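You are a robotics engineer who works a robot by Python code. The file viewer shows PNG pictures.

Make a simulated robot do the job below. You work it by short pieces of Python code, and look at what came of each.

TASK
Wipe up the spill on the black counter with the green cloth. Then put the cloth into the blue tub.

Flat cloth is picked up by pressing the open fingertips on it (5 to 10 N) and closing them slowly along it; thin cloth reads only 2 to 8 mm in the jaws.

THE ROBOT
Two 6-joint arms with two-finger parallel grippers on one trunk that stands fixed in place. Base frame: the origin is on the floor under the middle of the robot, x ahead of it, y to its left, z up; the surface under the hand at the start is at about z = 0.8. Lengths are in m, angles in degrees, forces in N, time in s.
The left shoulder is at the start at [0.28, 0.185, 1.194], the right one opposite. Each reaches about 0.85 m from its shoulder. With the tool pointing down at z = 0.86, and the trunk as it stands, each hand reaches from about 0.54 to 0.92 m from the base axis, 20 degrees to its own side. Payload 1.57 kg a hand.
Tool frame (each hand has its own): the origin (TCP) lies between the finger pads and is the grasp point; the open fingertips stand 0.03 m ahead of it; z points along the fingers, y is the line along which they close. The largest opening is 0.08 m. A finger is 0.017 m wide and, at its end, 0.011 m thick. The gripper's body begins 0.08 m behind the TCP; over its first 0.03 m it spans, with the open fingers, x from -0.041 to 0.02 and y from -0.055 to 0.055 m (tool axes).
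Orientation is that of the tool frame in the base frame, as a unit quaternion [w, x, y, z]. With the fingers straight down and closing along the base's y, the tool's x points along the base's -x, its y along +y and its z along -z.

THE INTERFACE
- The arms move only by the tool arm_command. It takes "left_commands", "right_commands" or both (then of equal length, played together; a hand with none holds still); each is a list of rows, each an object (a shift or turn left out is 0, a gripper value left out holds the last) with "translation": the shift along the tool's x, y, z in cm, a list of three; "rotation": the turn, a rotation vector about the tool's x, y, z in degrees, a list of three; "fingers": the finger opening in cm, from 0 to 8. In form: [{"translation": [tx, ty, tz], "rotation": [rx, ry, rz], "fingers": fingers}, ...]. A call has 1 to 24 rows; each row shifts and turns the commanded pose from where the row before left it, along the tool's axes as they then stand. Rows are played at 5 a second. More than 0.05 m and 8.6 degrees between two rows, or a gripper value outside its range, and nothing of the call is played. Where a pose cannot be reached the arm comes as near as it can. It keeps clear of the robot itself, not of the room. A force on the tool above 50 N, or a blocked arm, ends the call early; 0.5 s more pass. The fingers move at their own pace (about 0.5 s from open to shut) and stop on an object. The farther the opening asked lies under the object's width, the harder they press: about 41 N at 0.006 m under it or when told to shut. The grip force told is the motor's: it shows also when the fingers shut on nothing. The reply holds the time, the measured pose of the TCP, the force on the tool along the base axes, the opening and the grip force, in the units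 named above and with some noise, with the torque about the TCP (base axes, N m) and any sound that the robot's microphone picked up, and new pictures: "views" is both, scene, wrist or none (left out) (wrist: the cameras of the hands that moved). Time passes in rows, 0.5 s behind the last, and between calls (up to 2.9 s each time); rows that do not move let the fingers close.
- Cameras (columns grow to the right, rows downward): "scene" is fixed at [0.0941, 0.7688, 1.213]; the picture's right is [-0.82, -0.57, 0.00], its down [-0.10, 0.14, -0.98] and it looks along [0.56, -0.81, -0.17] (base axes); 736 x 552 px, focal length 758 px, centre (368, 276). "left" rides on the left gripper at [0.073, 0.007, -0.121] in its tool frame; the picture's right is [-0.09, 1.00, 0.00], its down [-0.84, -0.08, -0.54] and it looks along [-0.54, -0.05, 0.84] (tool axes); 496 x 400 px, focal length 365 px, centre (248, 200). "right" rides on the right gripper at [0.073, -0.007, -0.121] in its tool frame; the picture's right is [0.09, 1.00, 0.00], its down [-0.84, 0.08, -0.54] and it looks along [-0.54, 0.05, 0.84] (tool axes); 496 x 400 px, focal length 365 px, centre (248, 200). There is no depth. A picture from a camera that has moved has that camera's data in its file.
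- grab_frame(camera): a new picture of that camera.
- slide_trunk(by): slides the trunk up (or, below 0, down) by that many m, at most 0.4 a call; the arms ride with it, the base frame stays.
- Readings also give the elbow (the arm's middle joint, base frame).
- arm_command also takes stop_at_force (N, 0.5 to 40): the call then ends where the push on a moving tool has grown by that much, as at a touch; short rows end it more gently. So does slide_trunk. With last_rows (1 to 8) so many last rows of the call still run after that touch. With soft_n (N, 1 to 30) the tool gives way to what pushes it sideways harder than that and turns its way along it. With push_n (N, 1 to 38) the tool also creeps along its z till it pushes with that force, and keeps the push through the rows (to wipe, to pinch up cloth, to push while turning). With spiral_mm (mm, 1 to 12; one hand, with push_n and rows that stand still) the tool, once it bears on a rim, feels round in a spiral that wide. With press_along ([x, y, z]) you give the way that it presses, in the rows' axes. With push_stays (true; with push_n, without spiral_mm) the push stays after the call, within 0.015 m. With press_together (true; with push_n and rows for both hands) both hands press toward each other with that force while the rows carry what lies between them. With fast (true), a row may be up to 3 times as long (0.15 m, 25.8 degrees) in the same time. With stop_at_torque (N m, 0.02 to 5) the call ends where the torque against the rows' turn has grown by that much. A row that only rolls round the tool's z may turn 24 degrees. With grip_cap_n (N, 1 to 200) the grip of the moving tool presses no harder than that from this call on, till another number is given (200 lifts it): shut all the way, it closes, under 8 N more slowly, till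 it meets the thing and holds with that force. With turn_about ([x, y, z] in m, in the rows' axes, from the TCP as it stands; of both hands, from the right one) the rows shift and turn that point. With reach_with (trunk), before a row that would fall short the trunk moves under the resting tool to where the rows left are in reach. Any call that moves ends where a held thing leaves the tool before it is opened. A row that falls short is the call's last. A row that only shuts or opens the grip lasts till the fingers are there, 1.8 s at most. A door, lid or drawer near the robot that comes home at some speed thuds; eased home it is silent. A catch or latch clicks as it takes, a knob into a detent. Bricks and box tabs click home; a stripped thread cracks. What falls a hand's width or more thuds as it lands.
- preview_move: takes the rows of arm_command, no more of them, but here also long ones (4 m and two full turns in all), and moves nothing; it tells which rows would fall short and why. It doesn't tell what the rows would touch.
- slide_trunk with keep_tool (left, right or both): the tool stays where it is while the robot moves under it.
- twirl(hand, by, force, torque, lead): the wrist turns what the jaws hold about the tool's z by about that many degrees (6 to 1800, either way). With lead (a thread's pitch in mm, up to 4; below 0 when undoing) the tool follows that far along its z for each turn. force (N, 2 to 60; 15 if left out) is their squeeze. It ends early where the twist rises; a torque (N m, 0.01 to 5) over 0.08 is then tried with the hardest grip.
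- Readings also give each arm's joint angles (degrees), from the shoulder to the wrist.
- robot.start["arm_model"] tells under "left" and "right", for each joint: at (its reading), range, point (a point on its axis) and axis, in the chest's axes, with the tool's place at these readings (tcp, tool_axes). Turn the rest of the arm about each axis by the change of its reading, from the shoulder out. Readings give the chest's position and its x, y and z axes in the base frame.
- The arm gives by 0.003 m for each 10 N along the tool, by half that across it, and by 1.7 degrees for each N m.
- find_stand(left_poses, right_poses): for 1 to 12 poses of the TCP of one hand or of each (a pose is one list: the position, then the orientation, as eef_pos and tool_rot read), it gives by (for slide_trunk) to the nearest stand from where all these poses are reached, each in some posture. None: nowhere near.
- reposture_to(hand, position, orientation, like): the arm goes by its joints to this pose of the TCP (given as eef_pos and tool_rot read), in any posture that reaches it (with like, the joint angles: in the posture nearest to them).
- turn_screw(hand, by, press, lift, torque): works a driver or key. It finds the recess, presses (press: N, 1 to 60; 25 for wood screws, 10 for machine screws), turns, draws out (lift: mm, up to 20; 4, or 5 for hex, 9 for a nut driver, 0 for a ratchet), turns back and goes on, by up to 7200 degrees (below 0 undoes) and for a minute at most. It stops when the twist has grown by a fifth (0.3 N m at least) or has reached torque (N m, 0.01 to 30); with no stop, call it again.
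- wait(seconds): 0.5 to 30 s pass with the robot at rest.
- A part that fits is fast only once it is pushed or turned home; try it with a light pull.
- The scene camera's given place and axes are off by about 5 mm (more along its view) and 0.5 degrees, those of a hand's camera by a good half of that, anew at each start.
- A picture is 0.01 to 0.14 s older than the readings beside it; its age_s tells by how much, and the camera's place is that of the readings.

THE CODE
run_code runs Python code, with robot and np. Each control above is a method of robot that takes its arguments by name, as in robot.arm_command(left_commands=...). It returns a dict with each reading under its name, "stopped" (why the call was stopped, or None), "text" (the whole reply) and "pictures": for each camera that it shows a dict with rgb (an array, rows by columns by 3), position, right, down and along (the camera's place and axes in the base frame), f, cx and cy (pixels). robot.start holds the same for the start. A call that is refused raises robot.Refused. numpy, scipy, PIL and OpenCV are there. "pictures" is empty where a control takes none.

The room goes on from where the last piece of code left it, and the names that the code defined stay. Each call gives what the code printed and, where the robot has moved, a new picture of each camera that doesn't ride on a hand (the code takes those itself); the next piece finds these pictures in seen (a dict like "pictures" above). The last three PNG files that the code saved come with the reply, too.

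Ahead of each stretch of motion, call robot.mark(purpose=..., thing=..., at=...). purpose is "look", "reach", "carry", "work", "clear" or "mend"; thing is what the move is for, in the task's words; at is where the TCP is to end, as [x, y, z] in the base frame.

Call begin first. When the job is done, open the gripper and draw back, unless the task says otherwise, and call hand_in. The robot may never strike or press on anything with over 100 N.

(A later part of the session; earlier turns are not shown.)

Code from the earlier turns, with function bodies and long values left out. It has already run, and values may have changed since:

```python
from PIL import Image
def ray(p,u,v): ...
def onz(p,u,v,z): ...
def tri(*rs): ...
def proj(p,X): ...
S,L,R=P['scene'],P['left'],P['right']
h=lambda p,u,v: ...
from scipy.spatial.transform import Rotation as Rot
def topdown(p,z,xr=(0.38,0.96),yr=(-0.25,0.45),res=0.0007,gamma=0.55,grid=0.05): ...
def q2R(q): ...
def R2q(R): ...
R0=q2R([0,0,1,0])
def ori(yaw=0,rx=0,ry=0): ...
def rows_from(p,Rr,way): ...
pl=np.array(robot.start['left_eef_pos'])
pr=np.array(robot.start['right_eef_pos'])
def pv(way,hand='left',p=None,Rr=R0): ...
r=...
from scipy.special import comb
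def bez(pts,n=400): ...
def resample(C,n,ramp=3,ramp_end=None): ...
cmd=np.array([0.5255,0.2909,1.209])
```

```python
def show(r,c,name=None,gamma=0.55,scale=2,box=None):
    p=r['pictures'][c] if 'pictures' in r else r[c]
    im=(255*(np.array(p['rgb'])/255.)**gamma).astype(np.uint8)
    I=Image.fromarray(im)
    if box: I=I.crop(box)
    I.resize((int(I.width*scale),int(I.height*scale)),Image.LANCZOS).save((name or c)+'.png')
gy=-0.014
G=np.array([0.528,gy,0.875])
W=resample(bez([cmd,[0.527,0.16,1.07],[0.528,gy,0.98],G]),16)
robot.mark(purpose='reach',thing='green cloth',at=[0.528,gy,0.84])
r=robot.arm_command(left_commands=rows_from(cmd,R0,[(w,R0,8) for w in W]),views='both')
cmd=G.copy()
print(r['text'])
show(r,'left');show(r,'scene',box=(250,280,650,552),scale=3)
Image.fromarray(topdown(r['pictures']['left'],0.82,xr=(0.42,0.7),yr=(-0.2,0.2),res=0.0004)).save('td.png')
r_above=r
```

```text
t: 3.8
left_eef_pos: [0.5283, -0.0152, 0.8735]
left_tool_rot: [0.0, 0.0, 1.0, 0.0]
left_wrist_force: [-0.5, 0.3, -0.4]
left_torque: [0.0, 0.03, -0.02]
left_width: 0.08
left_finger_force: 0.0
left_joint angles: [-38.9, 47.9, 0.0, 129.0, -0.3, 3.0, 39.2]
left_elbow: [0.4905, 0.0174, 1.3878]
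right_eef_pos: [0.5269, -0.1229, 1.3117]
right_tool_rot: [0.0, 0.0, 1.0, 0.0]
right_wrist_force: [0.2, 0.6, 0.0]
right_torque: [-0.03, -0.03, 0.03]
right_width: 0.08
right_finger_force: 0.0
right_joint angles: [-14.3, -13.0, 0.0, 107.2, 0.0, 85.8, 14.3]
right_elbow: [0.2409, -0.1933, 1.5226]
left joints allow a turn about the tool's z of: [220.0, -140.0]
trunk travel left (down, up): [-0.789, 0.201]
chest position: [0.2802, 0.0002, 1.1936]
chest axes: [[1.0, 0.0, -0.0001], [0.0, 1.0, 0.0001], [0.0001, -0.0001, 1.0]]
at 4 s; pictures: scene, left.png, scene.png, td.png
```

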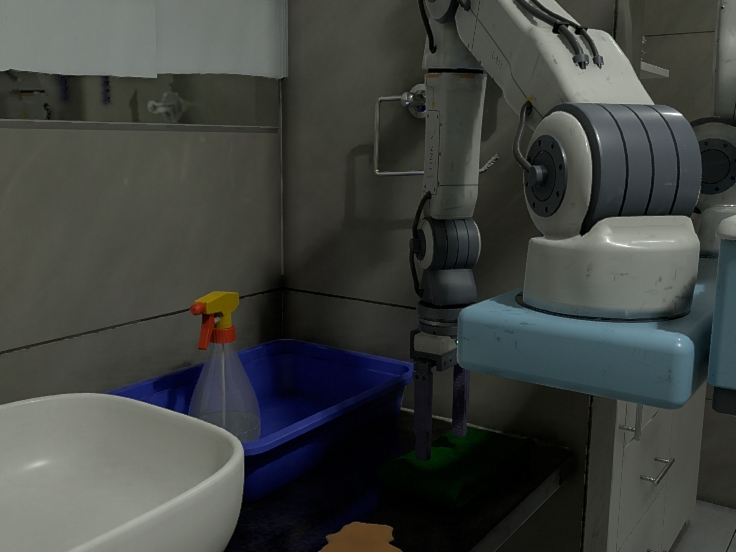

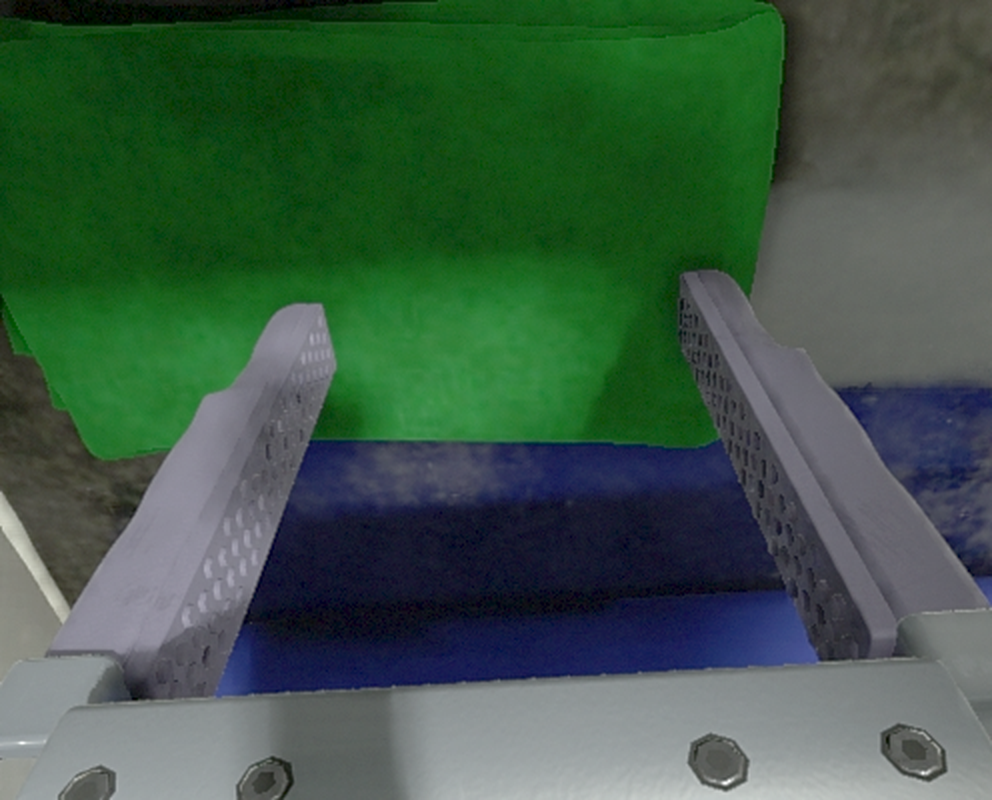

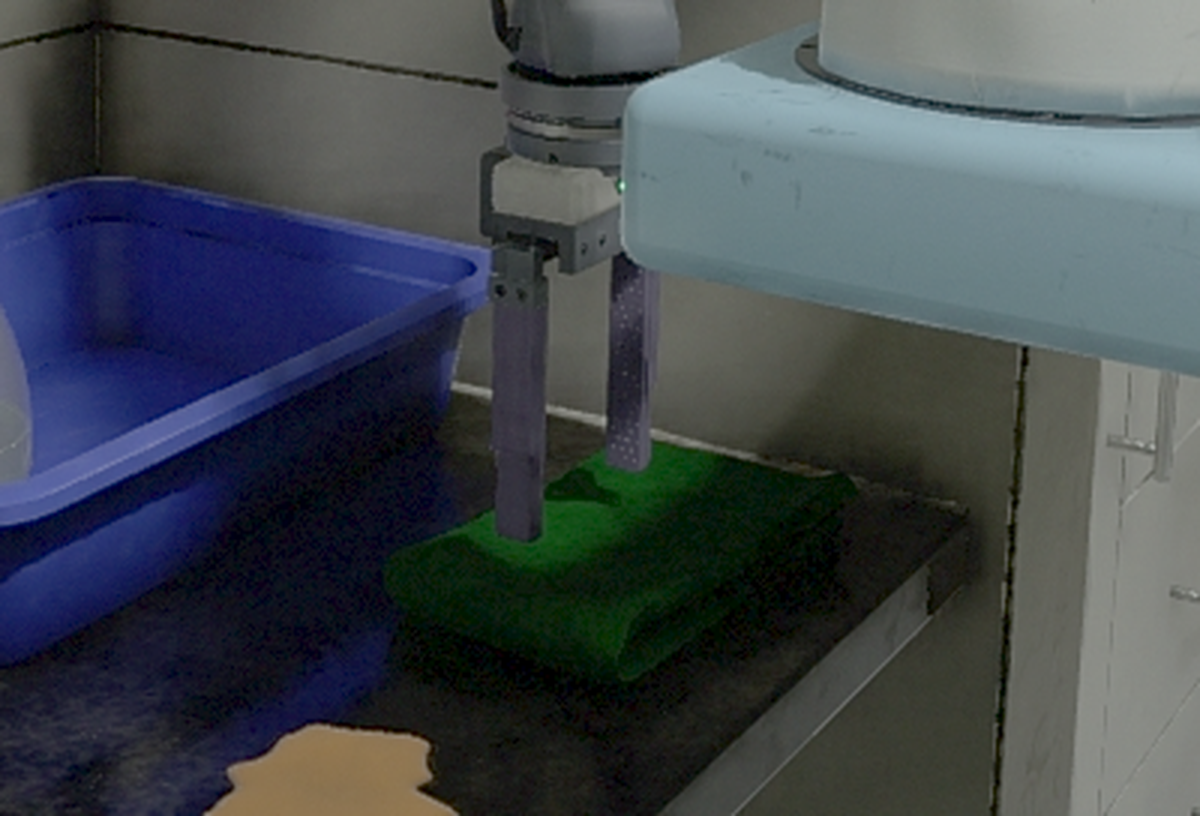

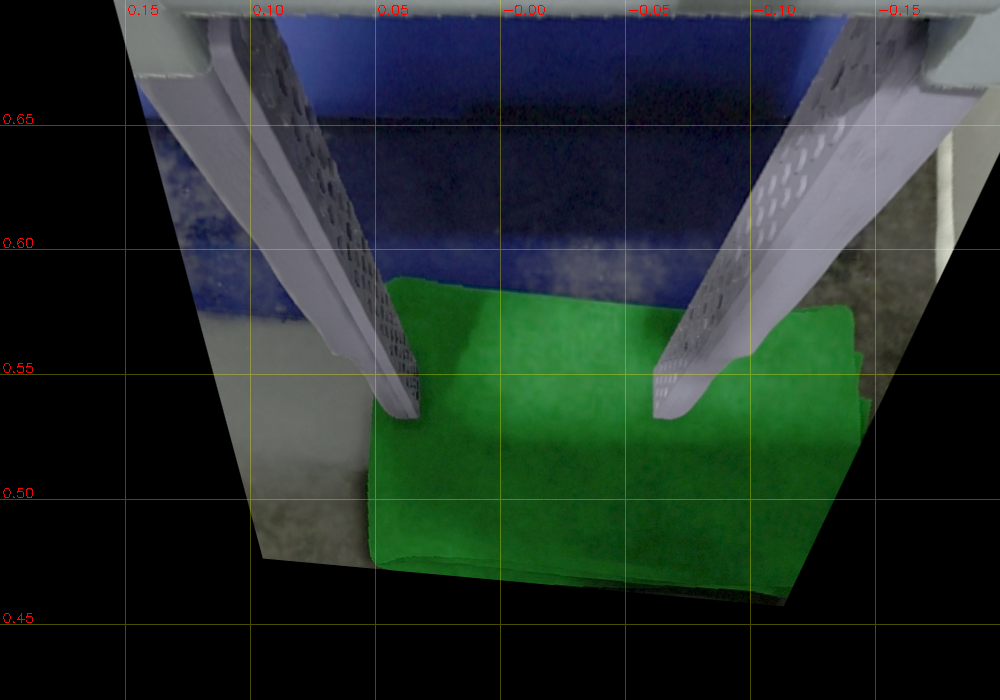

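```python
def brief(r):
    print({k:r.get(k) for k in ['t','stopped','left_eef_pos','left_tool_rot','left_wrist_force','left_torque','left_width','left_finger_force','left_joint angles','chest position']})
    ex=[l for l in r['text'].split('\n') if not l.startswith(('left_','right_','t:','chest','trunk travel','left joints allow'))]
    if ex: print(ex)
r=robot.arm_command(left_commands=[{'translation':[0,0,d]} for d in [0.5]*4+[0.4]*3+[0.3]*5],stop_at_force=4,views='both')
brief(r); show(r,'left','touch')
r_touch=r
if r['left_eef_pos'][2]<0.856 and abs(r['left_eef_pos'][1]-gy)<0.006:
    robot.mark(purpose='reach',thing='green cloth',at=list(r['left_eef_pos']))
    rows=[{'fingers':8}]*4+[{'fingers':float(f)} for f in np.linspace(7.5,1.5,13)]+[{'fingers':0}]*3
    r=robot.arm_command(left_commands=rows,push_n=8,views='both')
    brief(r); show(r,'left');show(r,'scene',box=(250,280,650,552),scale=3,gamma=0.45)
```

```text
{'t': 6.0, 'stopped': "stopped in row 9 (left hand): the force on the tool changed by as much as was asked; the commanded pose now lies on the row's line, as far along as the tool got", 'left_eef_pos': [0.5278, -0.0139, 0.8459], 'left_tool_rot': [0.0, 0.0, 1.0, 0.0], 'left_wrist_force': [-0.3, 0.1, 3.2], 'left_torque': [0.03, 0.02, 0.0], 'left_width': 0.0799, 'left_finger_force': 0.0, 'left_joint angles': [-38.8, 53.0, 0.0, 127.2, -0.1, -0.2, 38.9], 'chest position': [0.2801, 0.0003, 1.1935]}
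["stopped in row 9 (left hand): the force on the tool changed by as much as was asked; the commanded pose now lies on the row's line, as far along as the tool got"]
{'t': 10.9, 'stopped': 'stopped in row 13 (left hand): the held thing left the tool; the commanded pose is now the measured one', 'left_eef_pos': [0.5287, -0.0137, 0.8457], 'left_tool_rot': [0.002, 0.001, 1.0, -0.001], 'left_wrist_force': [-0.1, -0.1, 4.6], 'left_torque': [0.01, -0.03, 0.01], 'left_width': 0.0333, 'left_finger_force': 3.6, 'left_joint angles': [-38.7, 53.3, 0.0, 127.3, 0.1, -0.8, 38.5], 'chest position': [0.2801, 0.0003, 1.1935]}
['stopped in row 13 (left hand): the held thing left the tool; the commanded pose is now the measured one']
at 11 s; pictures: scene, touch.png, left.png, scene.png
```

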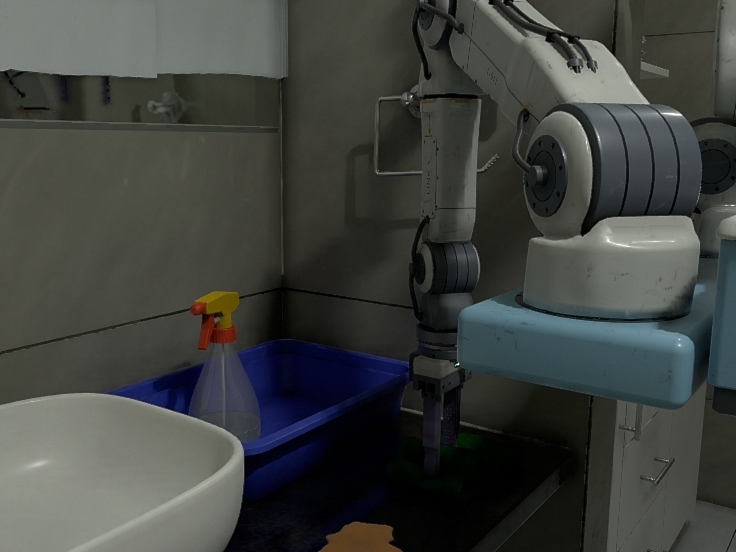

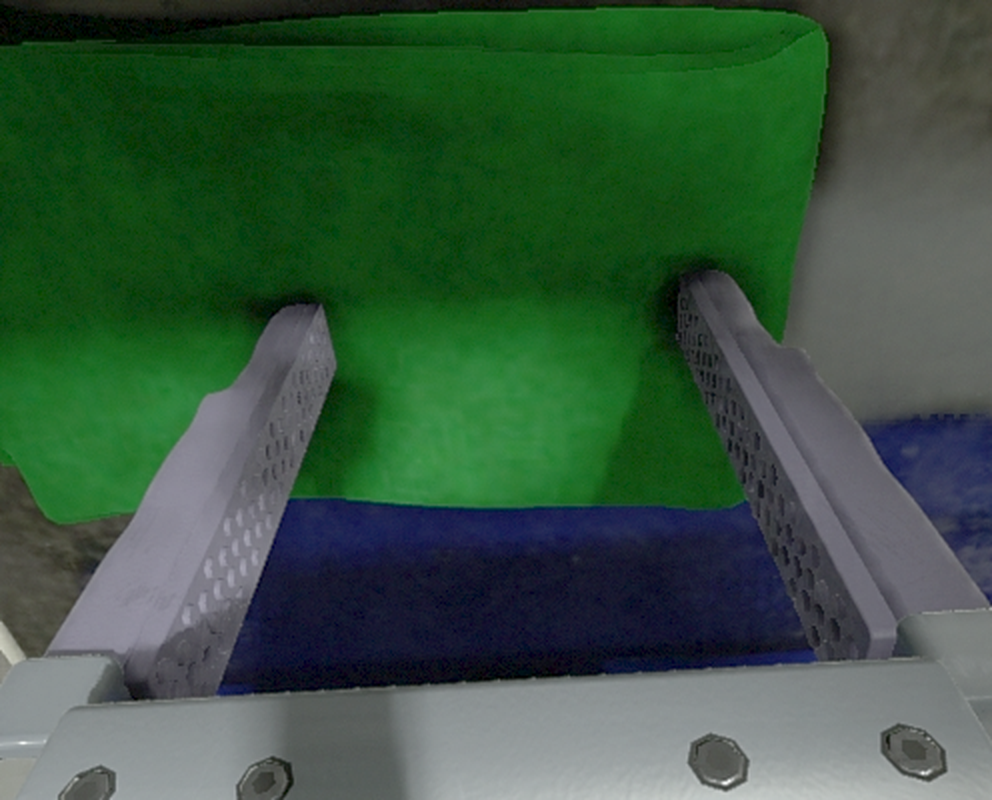

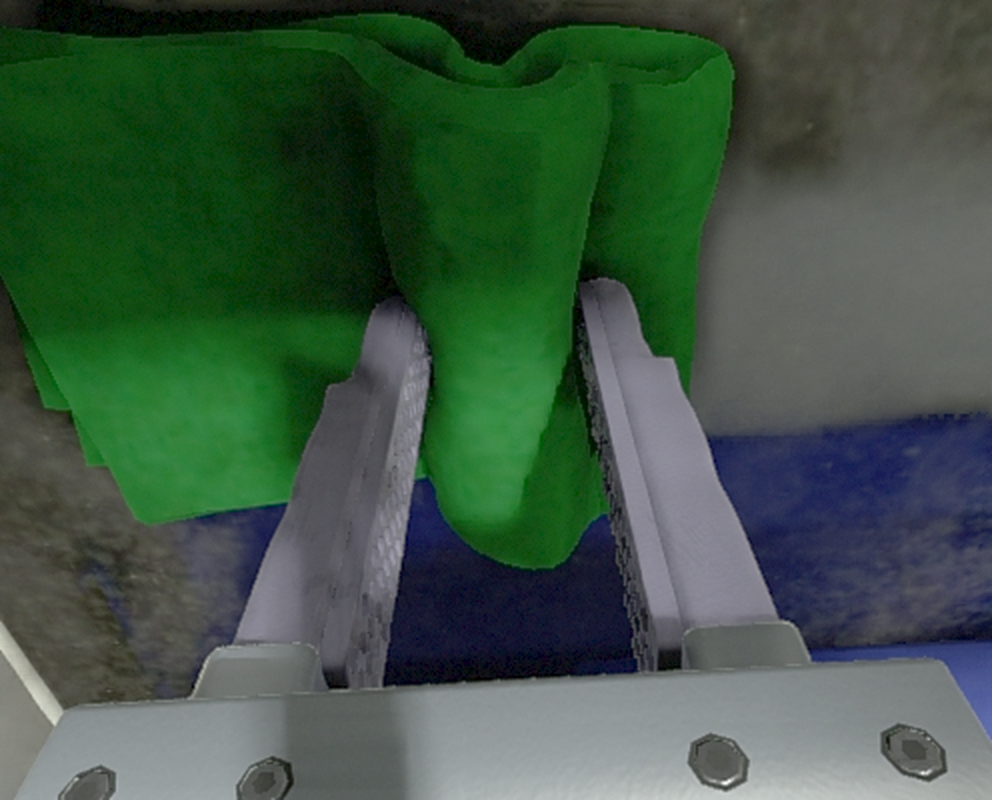

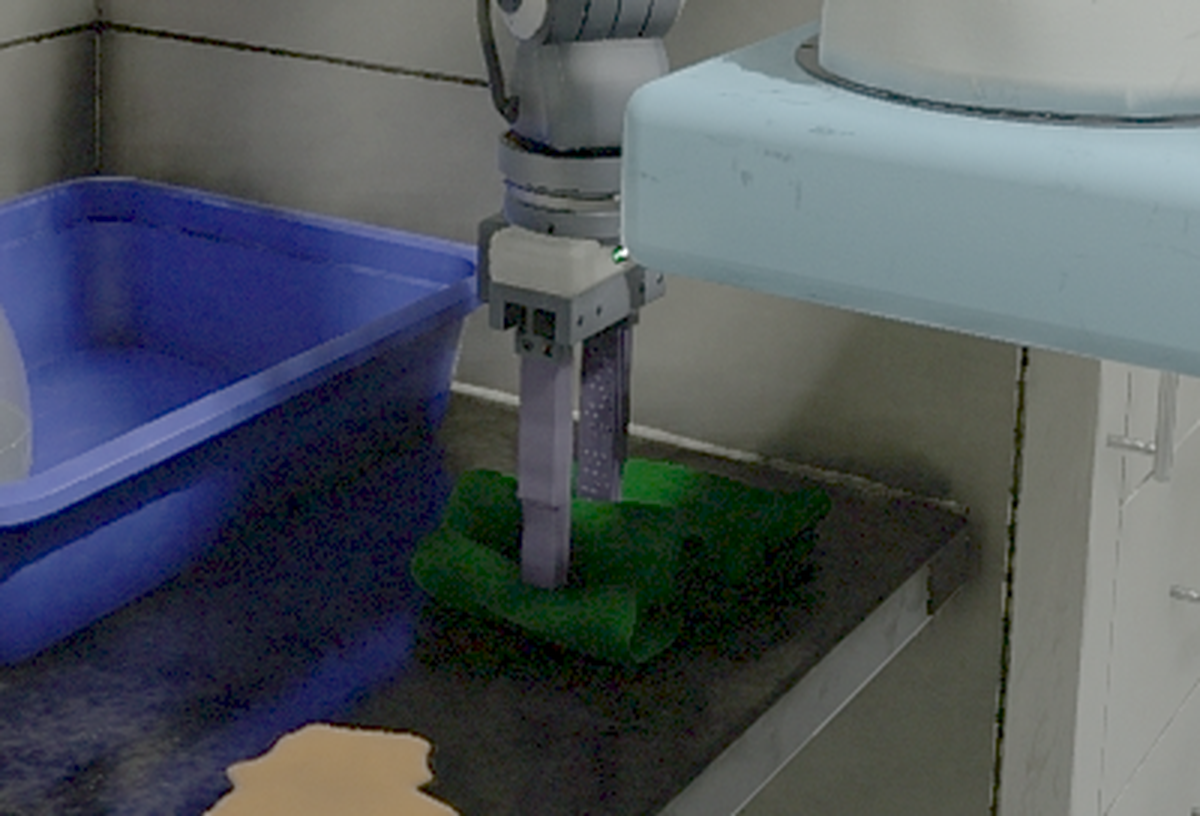

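```python
r=robot.arm_command(left_commands=[{'fingers':2.4},{'fingers':1.5},{'fingers':0},{'fingers':0}],push_n=7,views='both')
brief(r); show(r,'left');show(r,'scene',box=(250,280,650,552),scale=3,gamma=0.45)
```

```text
{'t': 14.2, 'stopped': None, 'left_eef_pos': [0.529, -0.014, 0.8457], 'left_tool_rot': [0.003, 0.005, 1.0, -0.001], 'left_wrist_force': [-0.4, 0.7, 7.5], 'left_torque': [0.05, -0.03, -0.06], 'left_width': 0.019, 'left_finger_force': 40.3, 'left_joint angles': [-38.7, 53.3, 0.0, 127.2, 0.2, -0.8, 38.0], 'chest position': [0.28, 0.0003, 1.1936]}
at 14 s; pictures: scene, left.png, scene.png
```

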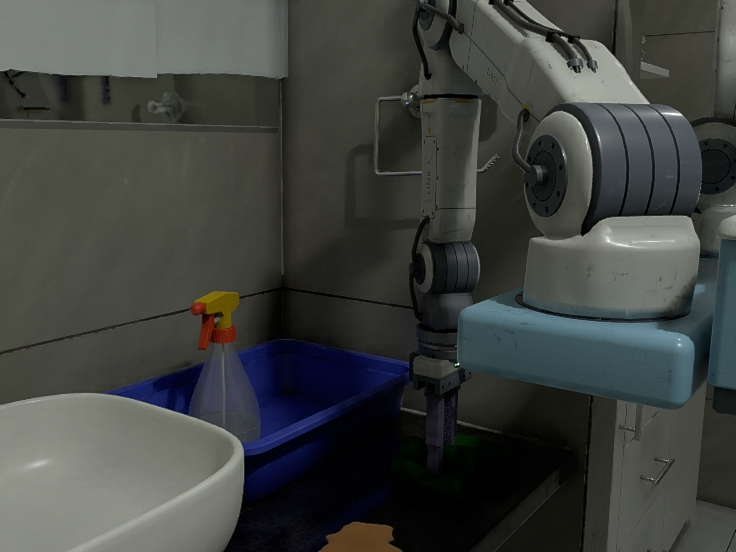

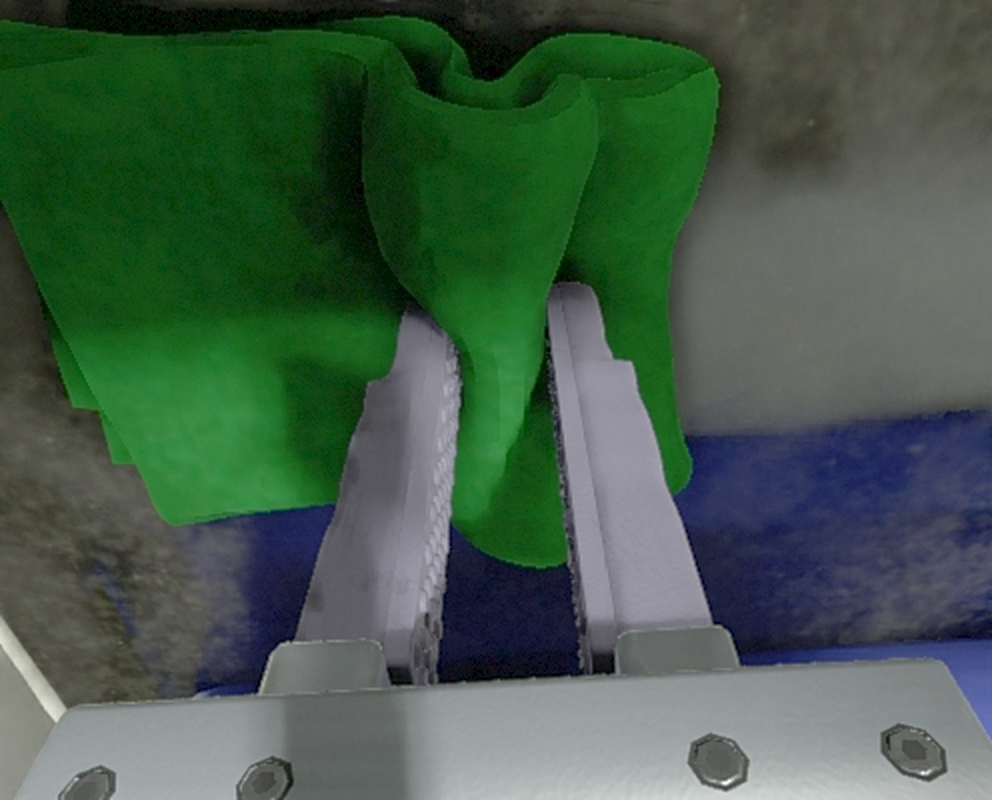

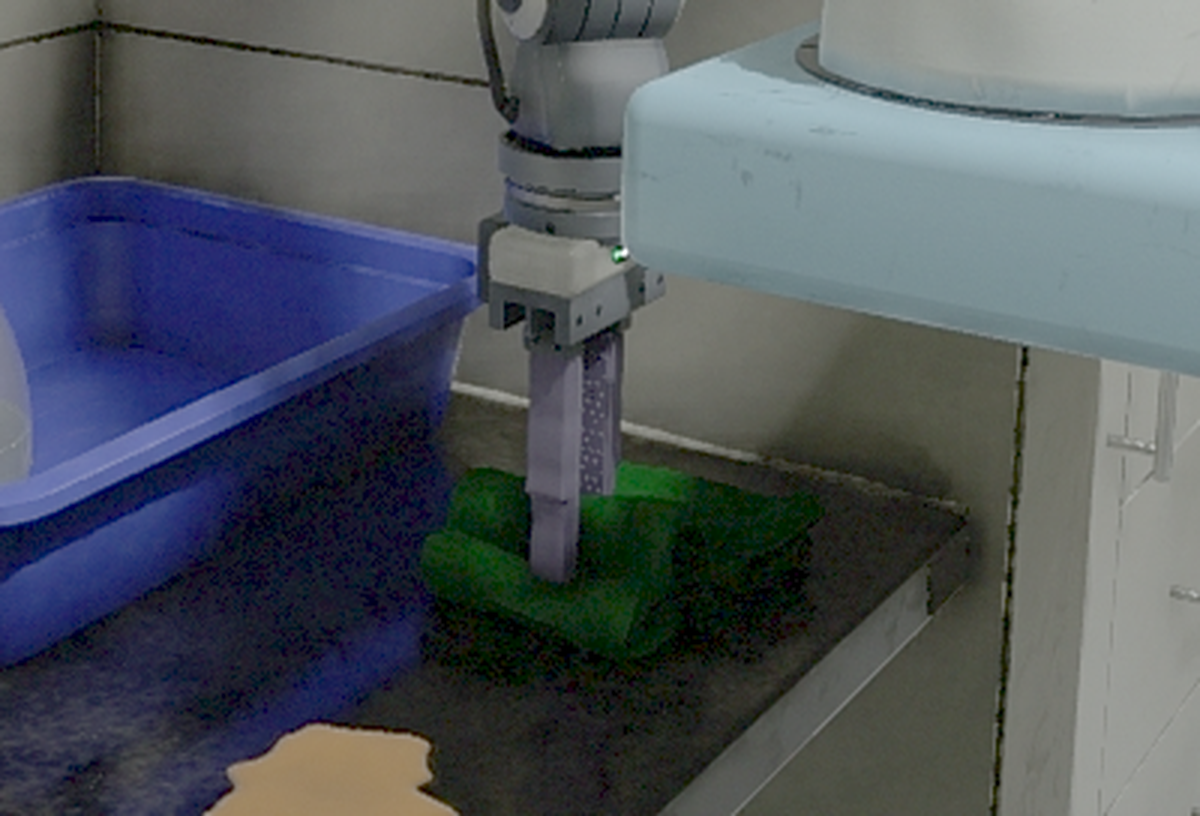

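```python
cur=np.array(r['left_eef_pos']); z0=cur[2]
ys=cur[1]+np.cumsum([0.006,0.012,0.017,0.019,0.019,0.017,0.014]+[0.0105]*10+[0.009,0.007,0.004])
xs=np.interp(ys,[cur[1],0.08],[cur[0],0.52])
W=np.stack([xs,ys,np.full_like(ys,z0)],1)
rows=rows_from(cur,R0,[(w,R0) for w in W])
t=robot.preview_move(left_commands=rows)['text'];print(W[-1],t)
if t.startswith('every'):
    robot.mark(purpose='work',thing='spill',at=W[-1].tolist())
    r=robot.arm_command(left_commands=rows,push_n=7,views='both')
    brief(r); show(r,'left');show(r,'scene',box=(150,280,550,552),scale=3,gamma=0.45)
    Image.fromarray(topdown(r['pictures']['left'],0.803,xr=(0.42,0.7),yr=(0.0,0.36),res=0.0004)).save('td.png')
```

```text
[0.52   0.215  0.8457] every row is in reach
{'t': 20.5, 'stopped': None, 'left_eef_pos': [0.5201, 0.2134, 0.8463], 'left_tool_rot': [0.004, 0.005, 1.0, -0.004], 'left_wrist_force': [0.7, -2.9, 6.5], 'left_torque': [-0.08, -0.04, -0.08], 'left_width': 0.0189, 'left_finger_force': 39.6, 'left_joint angles': [7.3, 53.6, 0.0, 142.1, -1.5, -16.0, -6.4], 'chest position': [0.28, 0.0001, 1.1936]}
at 21 s; pictures: scene, left.png, scene.png, td.png
```

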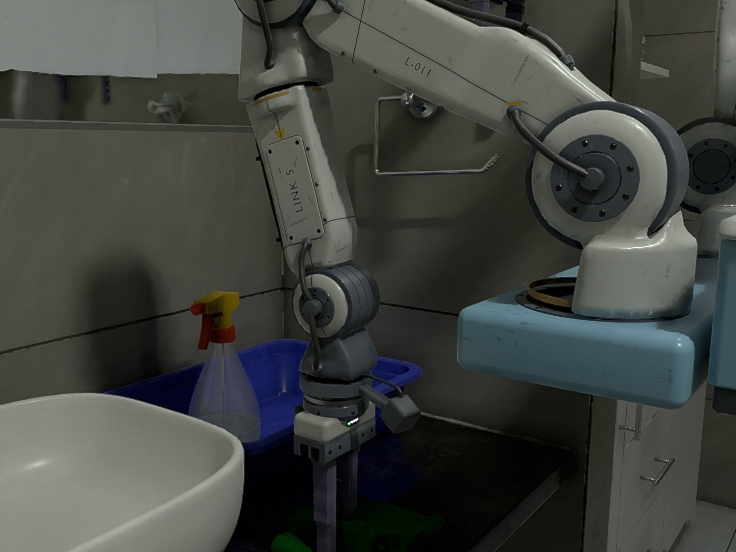

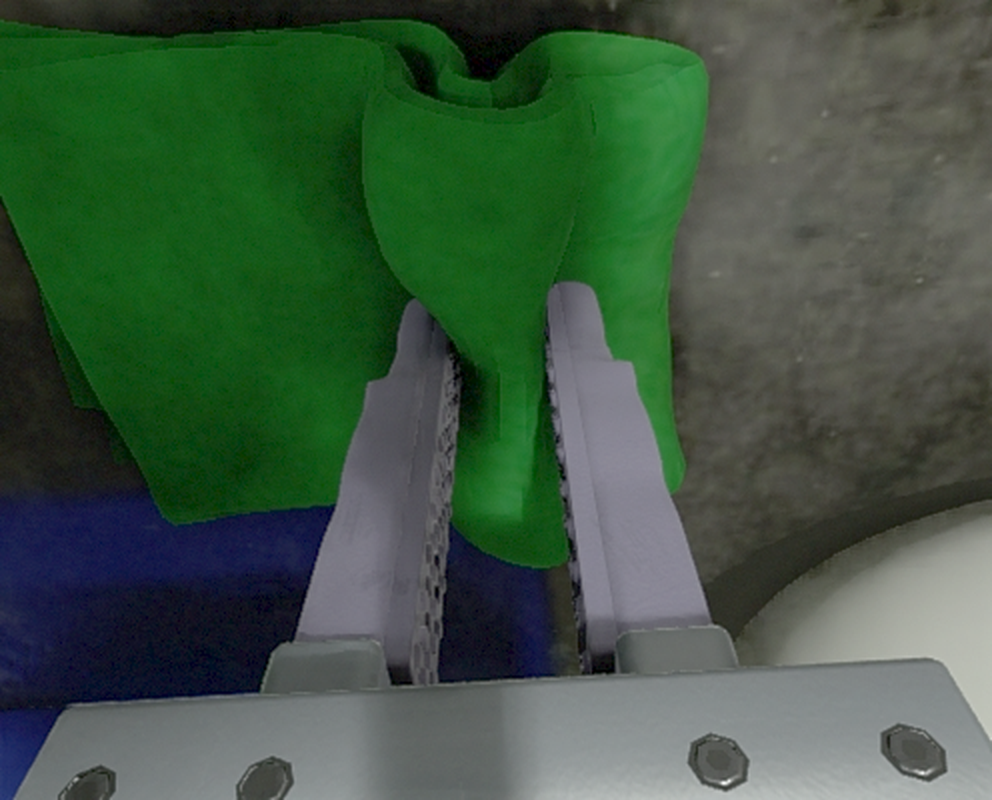

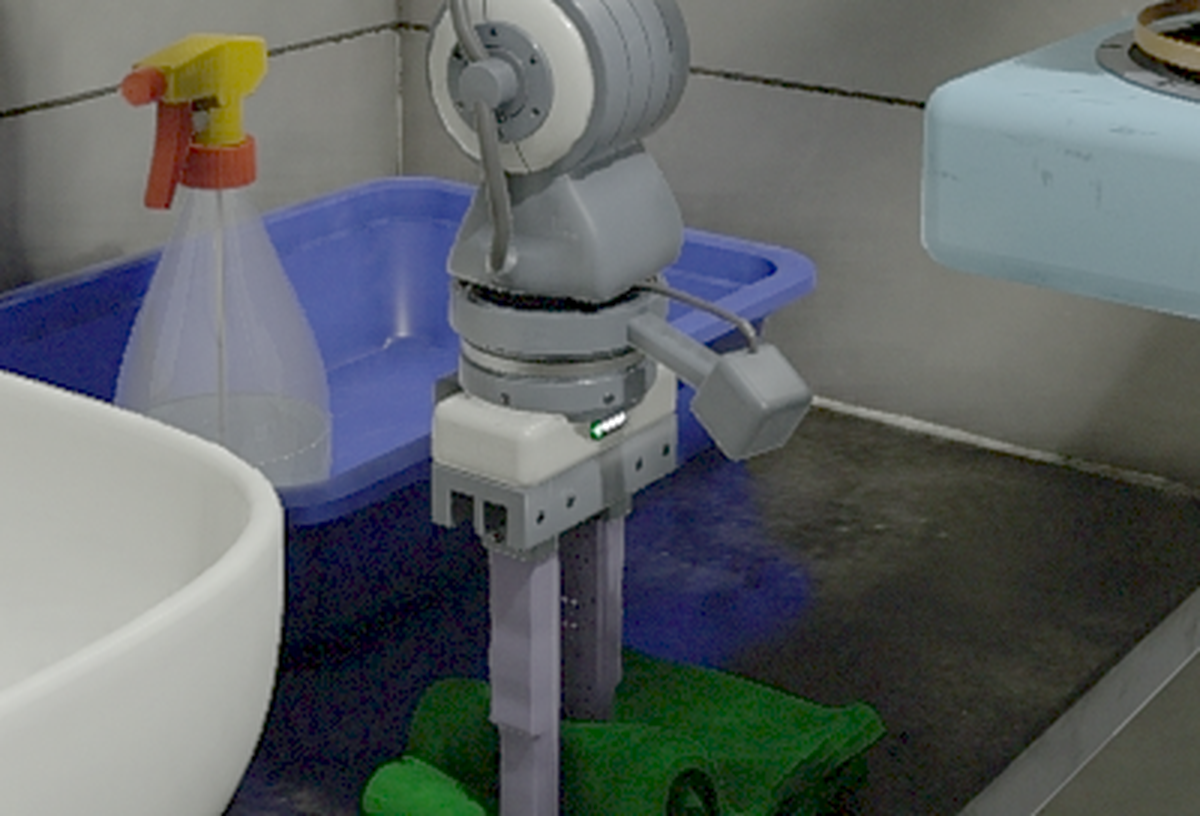

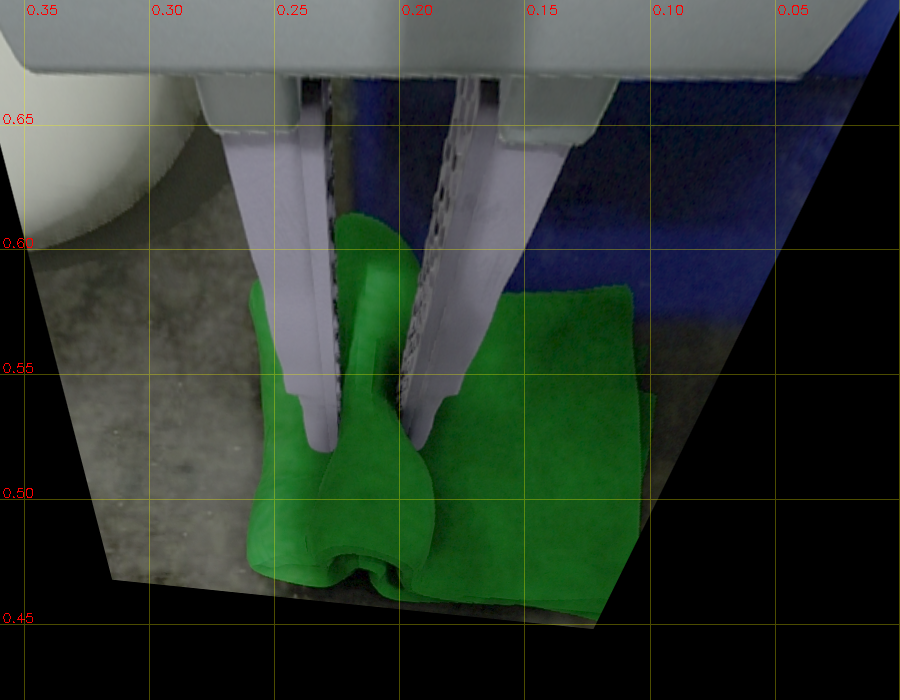

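```python
cur=np.array([0.52,0.215,z0])
C=np.vstack([bez([cur,[0.508,0.222,z0],[0.502,0.215,z0],[0.502,0.195,z0]]),bez([[0.502,0.195,z0],[0.502,0.12,z0],[0.502,0.075,z0],[0.515,0.075,z0]])])
W=resample(C,16,ramp=2)
rows=rows_from(cur,R0,[(w,R0) for w in W])
t=robot.preview_move(left_commands=rows)['text'];print(W[-1],t)
if t.startswith('every'):
    robot.mark(purpose='work',thing='spill',at=W[-1].tolist())
    r=robot.arm_command(left_commands=rows,push_n=7,views='both')
    brief(r); show(r,'left');show(r,'scene',box=(150,280,550,552),scale=3,gamma=0.45)
    rr=robot.grab_frame(camera='right');show(rr,'right')
```

```text
[0.515  0.075  0.8457] every row is in reach
{'t': 24.1, 'stopped': None, 'left_eef_pos': [0.5131, 0.0761, 0.8448], 'left_tool_rot': [0.0, 0.004, 1.0, 0.001], 'left_wrist_force': [-2.0, 2.6, 7.0], 'left_torque': [0.09, 0.08, -0.07], 'left_width': 0.0189, 'left_finger_force': 40.1, 'left_joint angles': [-25.1, 53.2, 0.0, 139.1, 0.1, -12.3, 24.4], 'chest position': [0.2799, 0.0003, 1.1936]}
at 24 s; pictures: scene, left.png, scene.png, right.png
```

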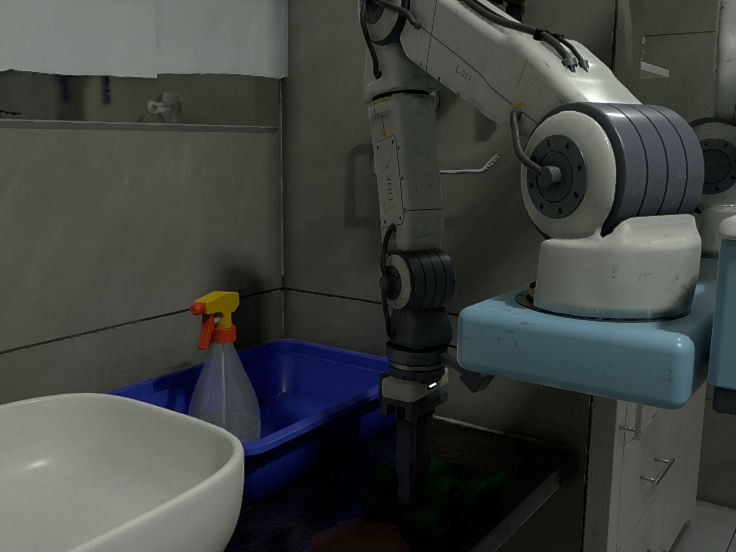

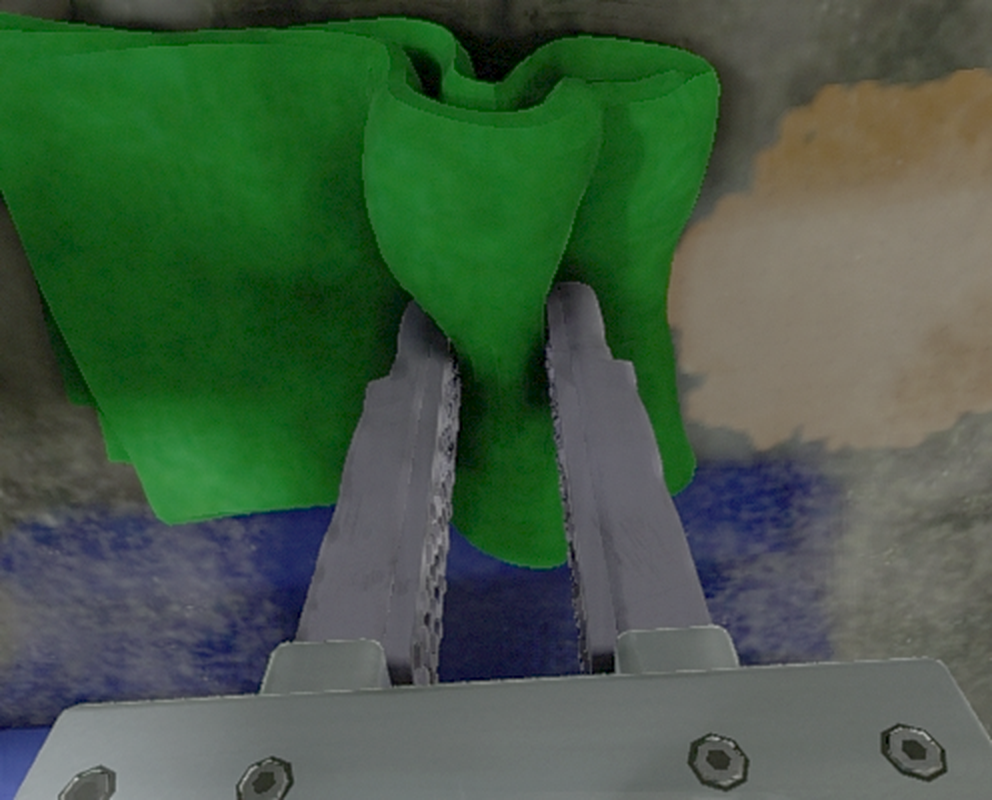

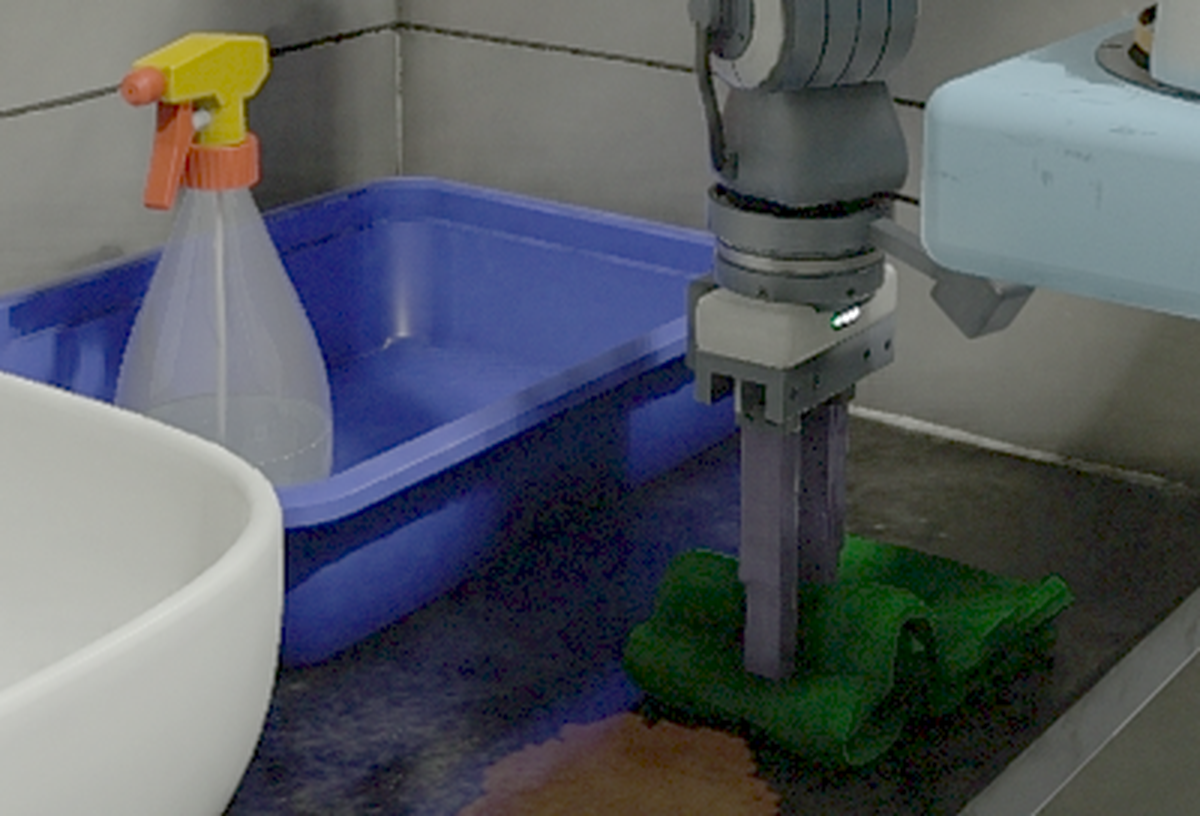

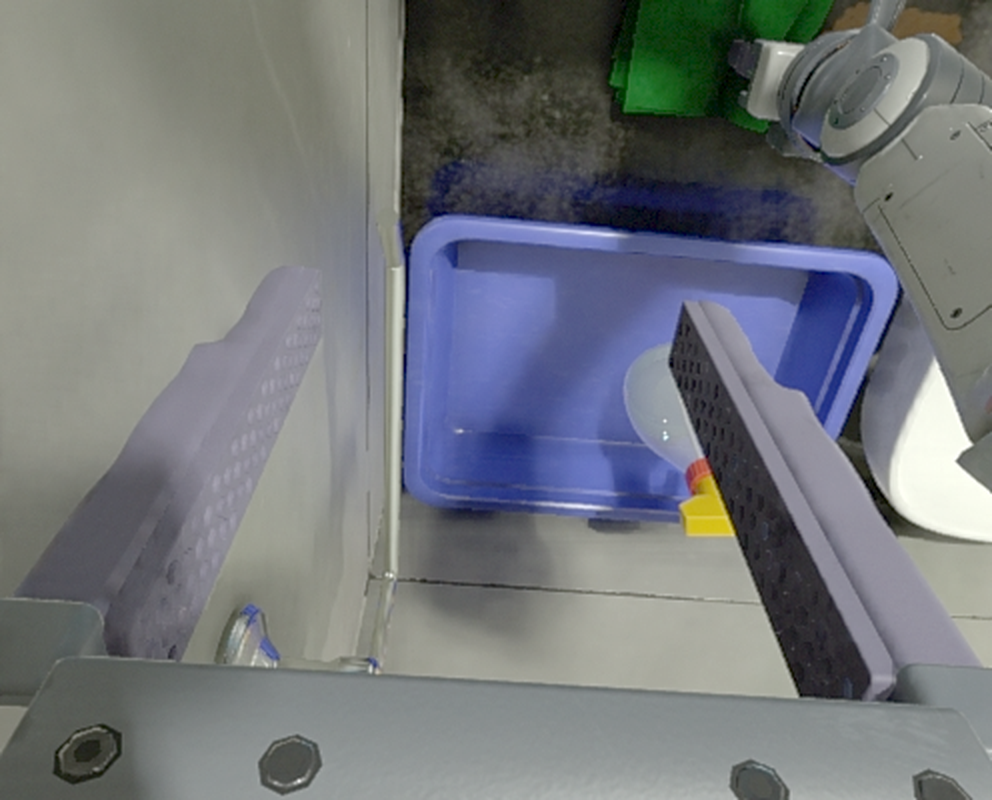

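```python
r_p2=r
kw=dict(xr=(0.42,0.64),yr=(0.02,0.32),res=0.0003,grid=0.02)
Image.fromarray(topdown(r['pictures']['left'],0.803,**kw)).save('td1.png')
Image.fromarray(topdown(rr['pictures']['right'],0.803,**kw)).save('td2.png')
Image.fromarray(topdown(L,0.803,**kw)).save('td3.png')
```

```text
at 24 s; pictures: td1.png, td2.png, td3.png
```

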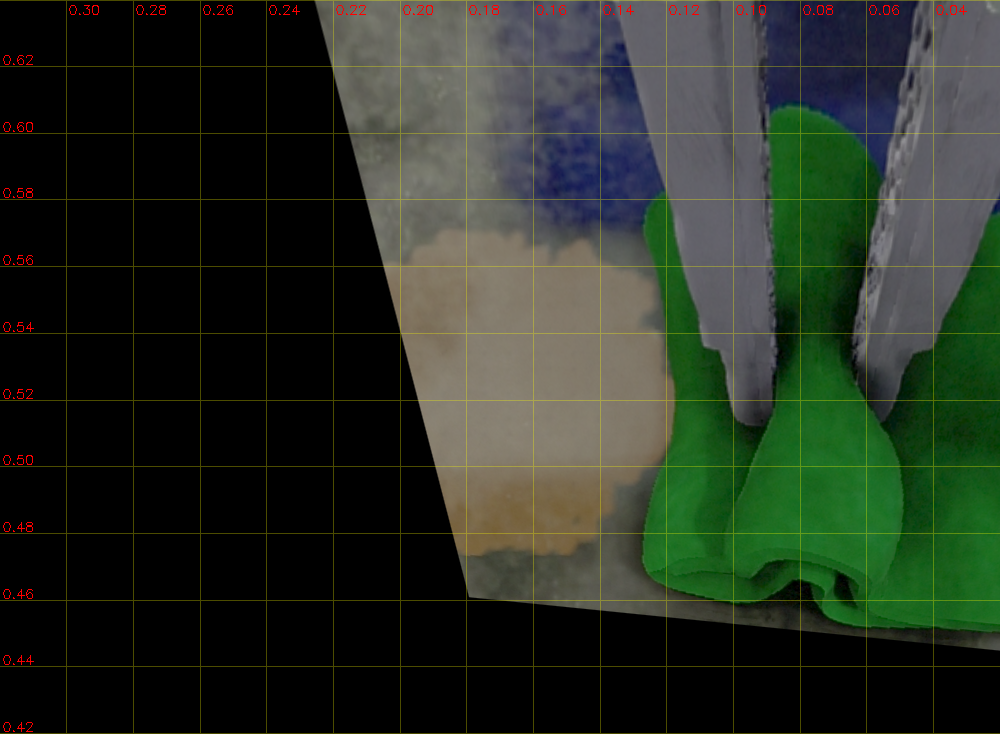

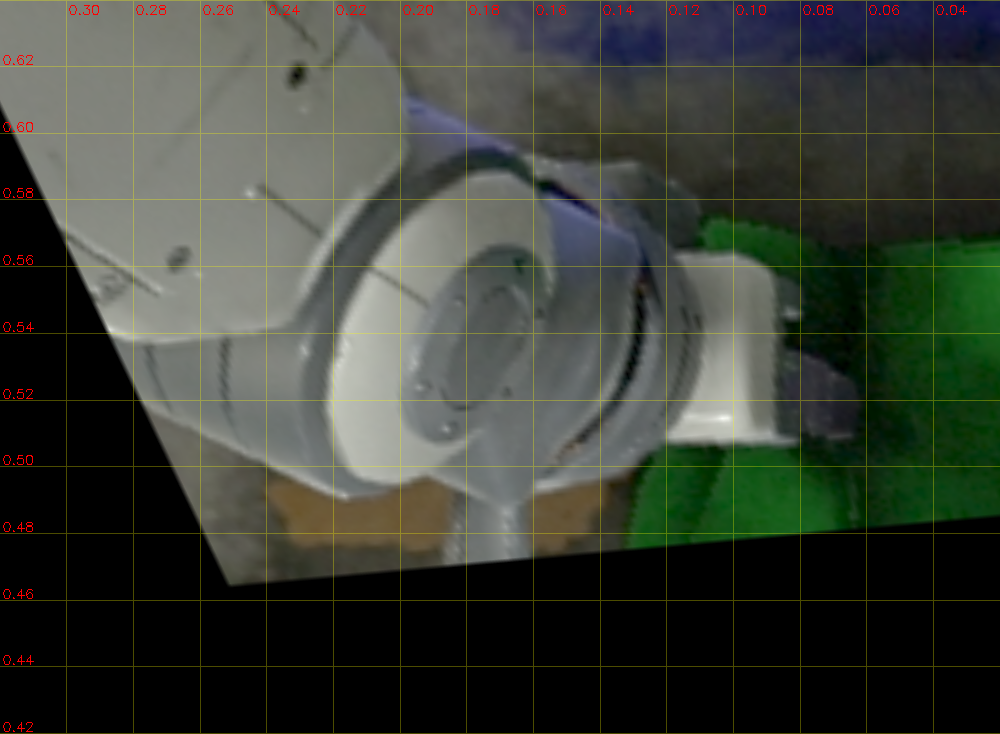

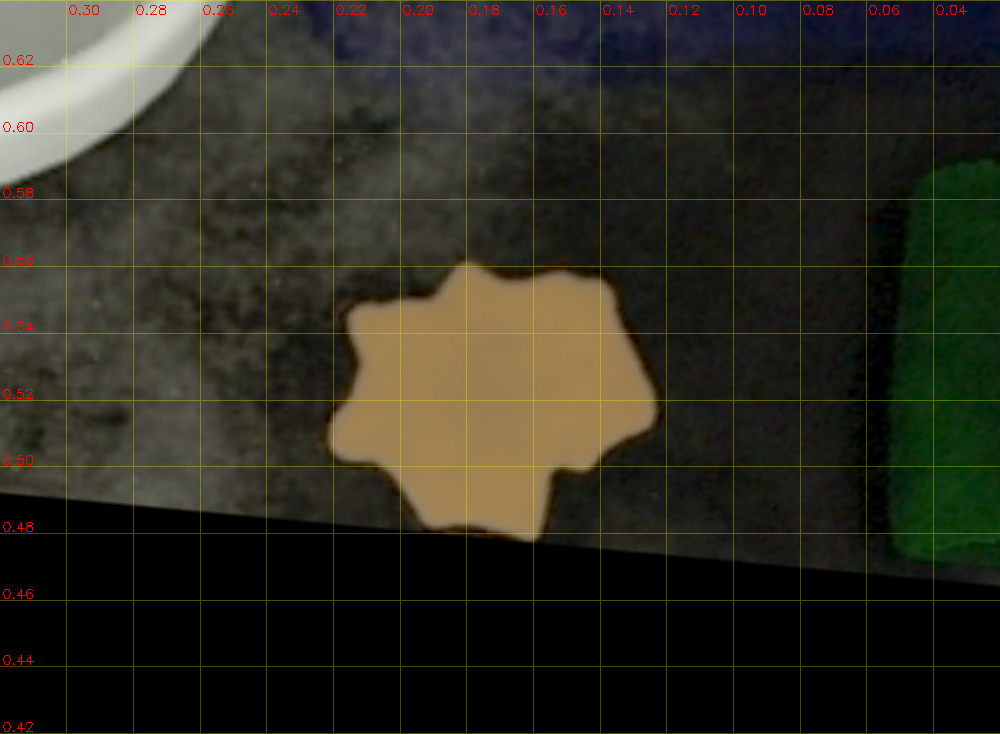

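```python
from scipy.interpolate import CubicSpline, PchipInterpolator
def curve(pts,z):
    pts=np.array(pts,float); s=np.r_[0,np.cumsum(np.linalg.norm(np.diff(pts,axis=0),axis=1))]
    c=PchipInterpolator(s,pts)(np.linspace(0,s[-1],600)); return np.c_[c,np.full(len(c),z)]
def wipe(pts,n=24,push=10,ramp=1):
    global r,cur
    W=resample(curve([cur[:2]]+pts,z0),n,ramp=ramp)
    rows=rows_from(cur,R0,[(w,R0) for w in W])
    t=robot.preview_move(left_commands=rows)['text'];print(W[-1],t)
    assert t.startswith('every')
    robot.mark(purpose='work',thing='spill',at=W[-1].tolist())
    r=robot.arm_command(left_commands=rows,push_n=push,views='both')
    cur=W[-1].copy() if not r['stopped'] else np.r_[r['left_eef_pos'][:2],z0]
    brief(r)
def look():
    global rr
    show(r,'scene',box=(150,280,550,552),scale=3,gamma=0.45)
    rr=robot.grab_frame(camera='right');show(rr,'right',box=(280,0,496,130),scale=4)
    Image.fromarray(topdown(r['pictures']['left'],0.803,**kw)).save('td1.png')
cur=np.array([0.515,0.075,z0])
wipe([[0.533,0.10],[0.541,0.14],[0.54,0.20],[0.53,0.229],[0.515,0.242],[0.503,0.228],[0.502,0.19],[0.502,0.12],[0.505,0.09],[0.515,0.075]])
look(); r_p3=r
```

```text
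[0.515  0.075  0.8457] every row is in reach
{'t': 29.8, 'stopped': None, 'left_eef_pos': [0.5129, 0.0757, 0.8451], 'left_tool_rot': [0.001, 0.002, 1.0, 0.002], 'left_wrist_force': [-3.0, 3.6, 10.1], 'left_torque': [0.14, 0.06, -0.07], 'left_width': 0.0189, 'left_finger_force': 40.0, 'left_joint angles': [-25.1, 53.4, 0.0, 138.9, 0.8, -12.2, 24.1], 'chest position': [0.2798, 0.0004, 1.1937]}
at 30 s; pictures: scene, scene.png, right.png, td1.png
```

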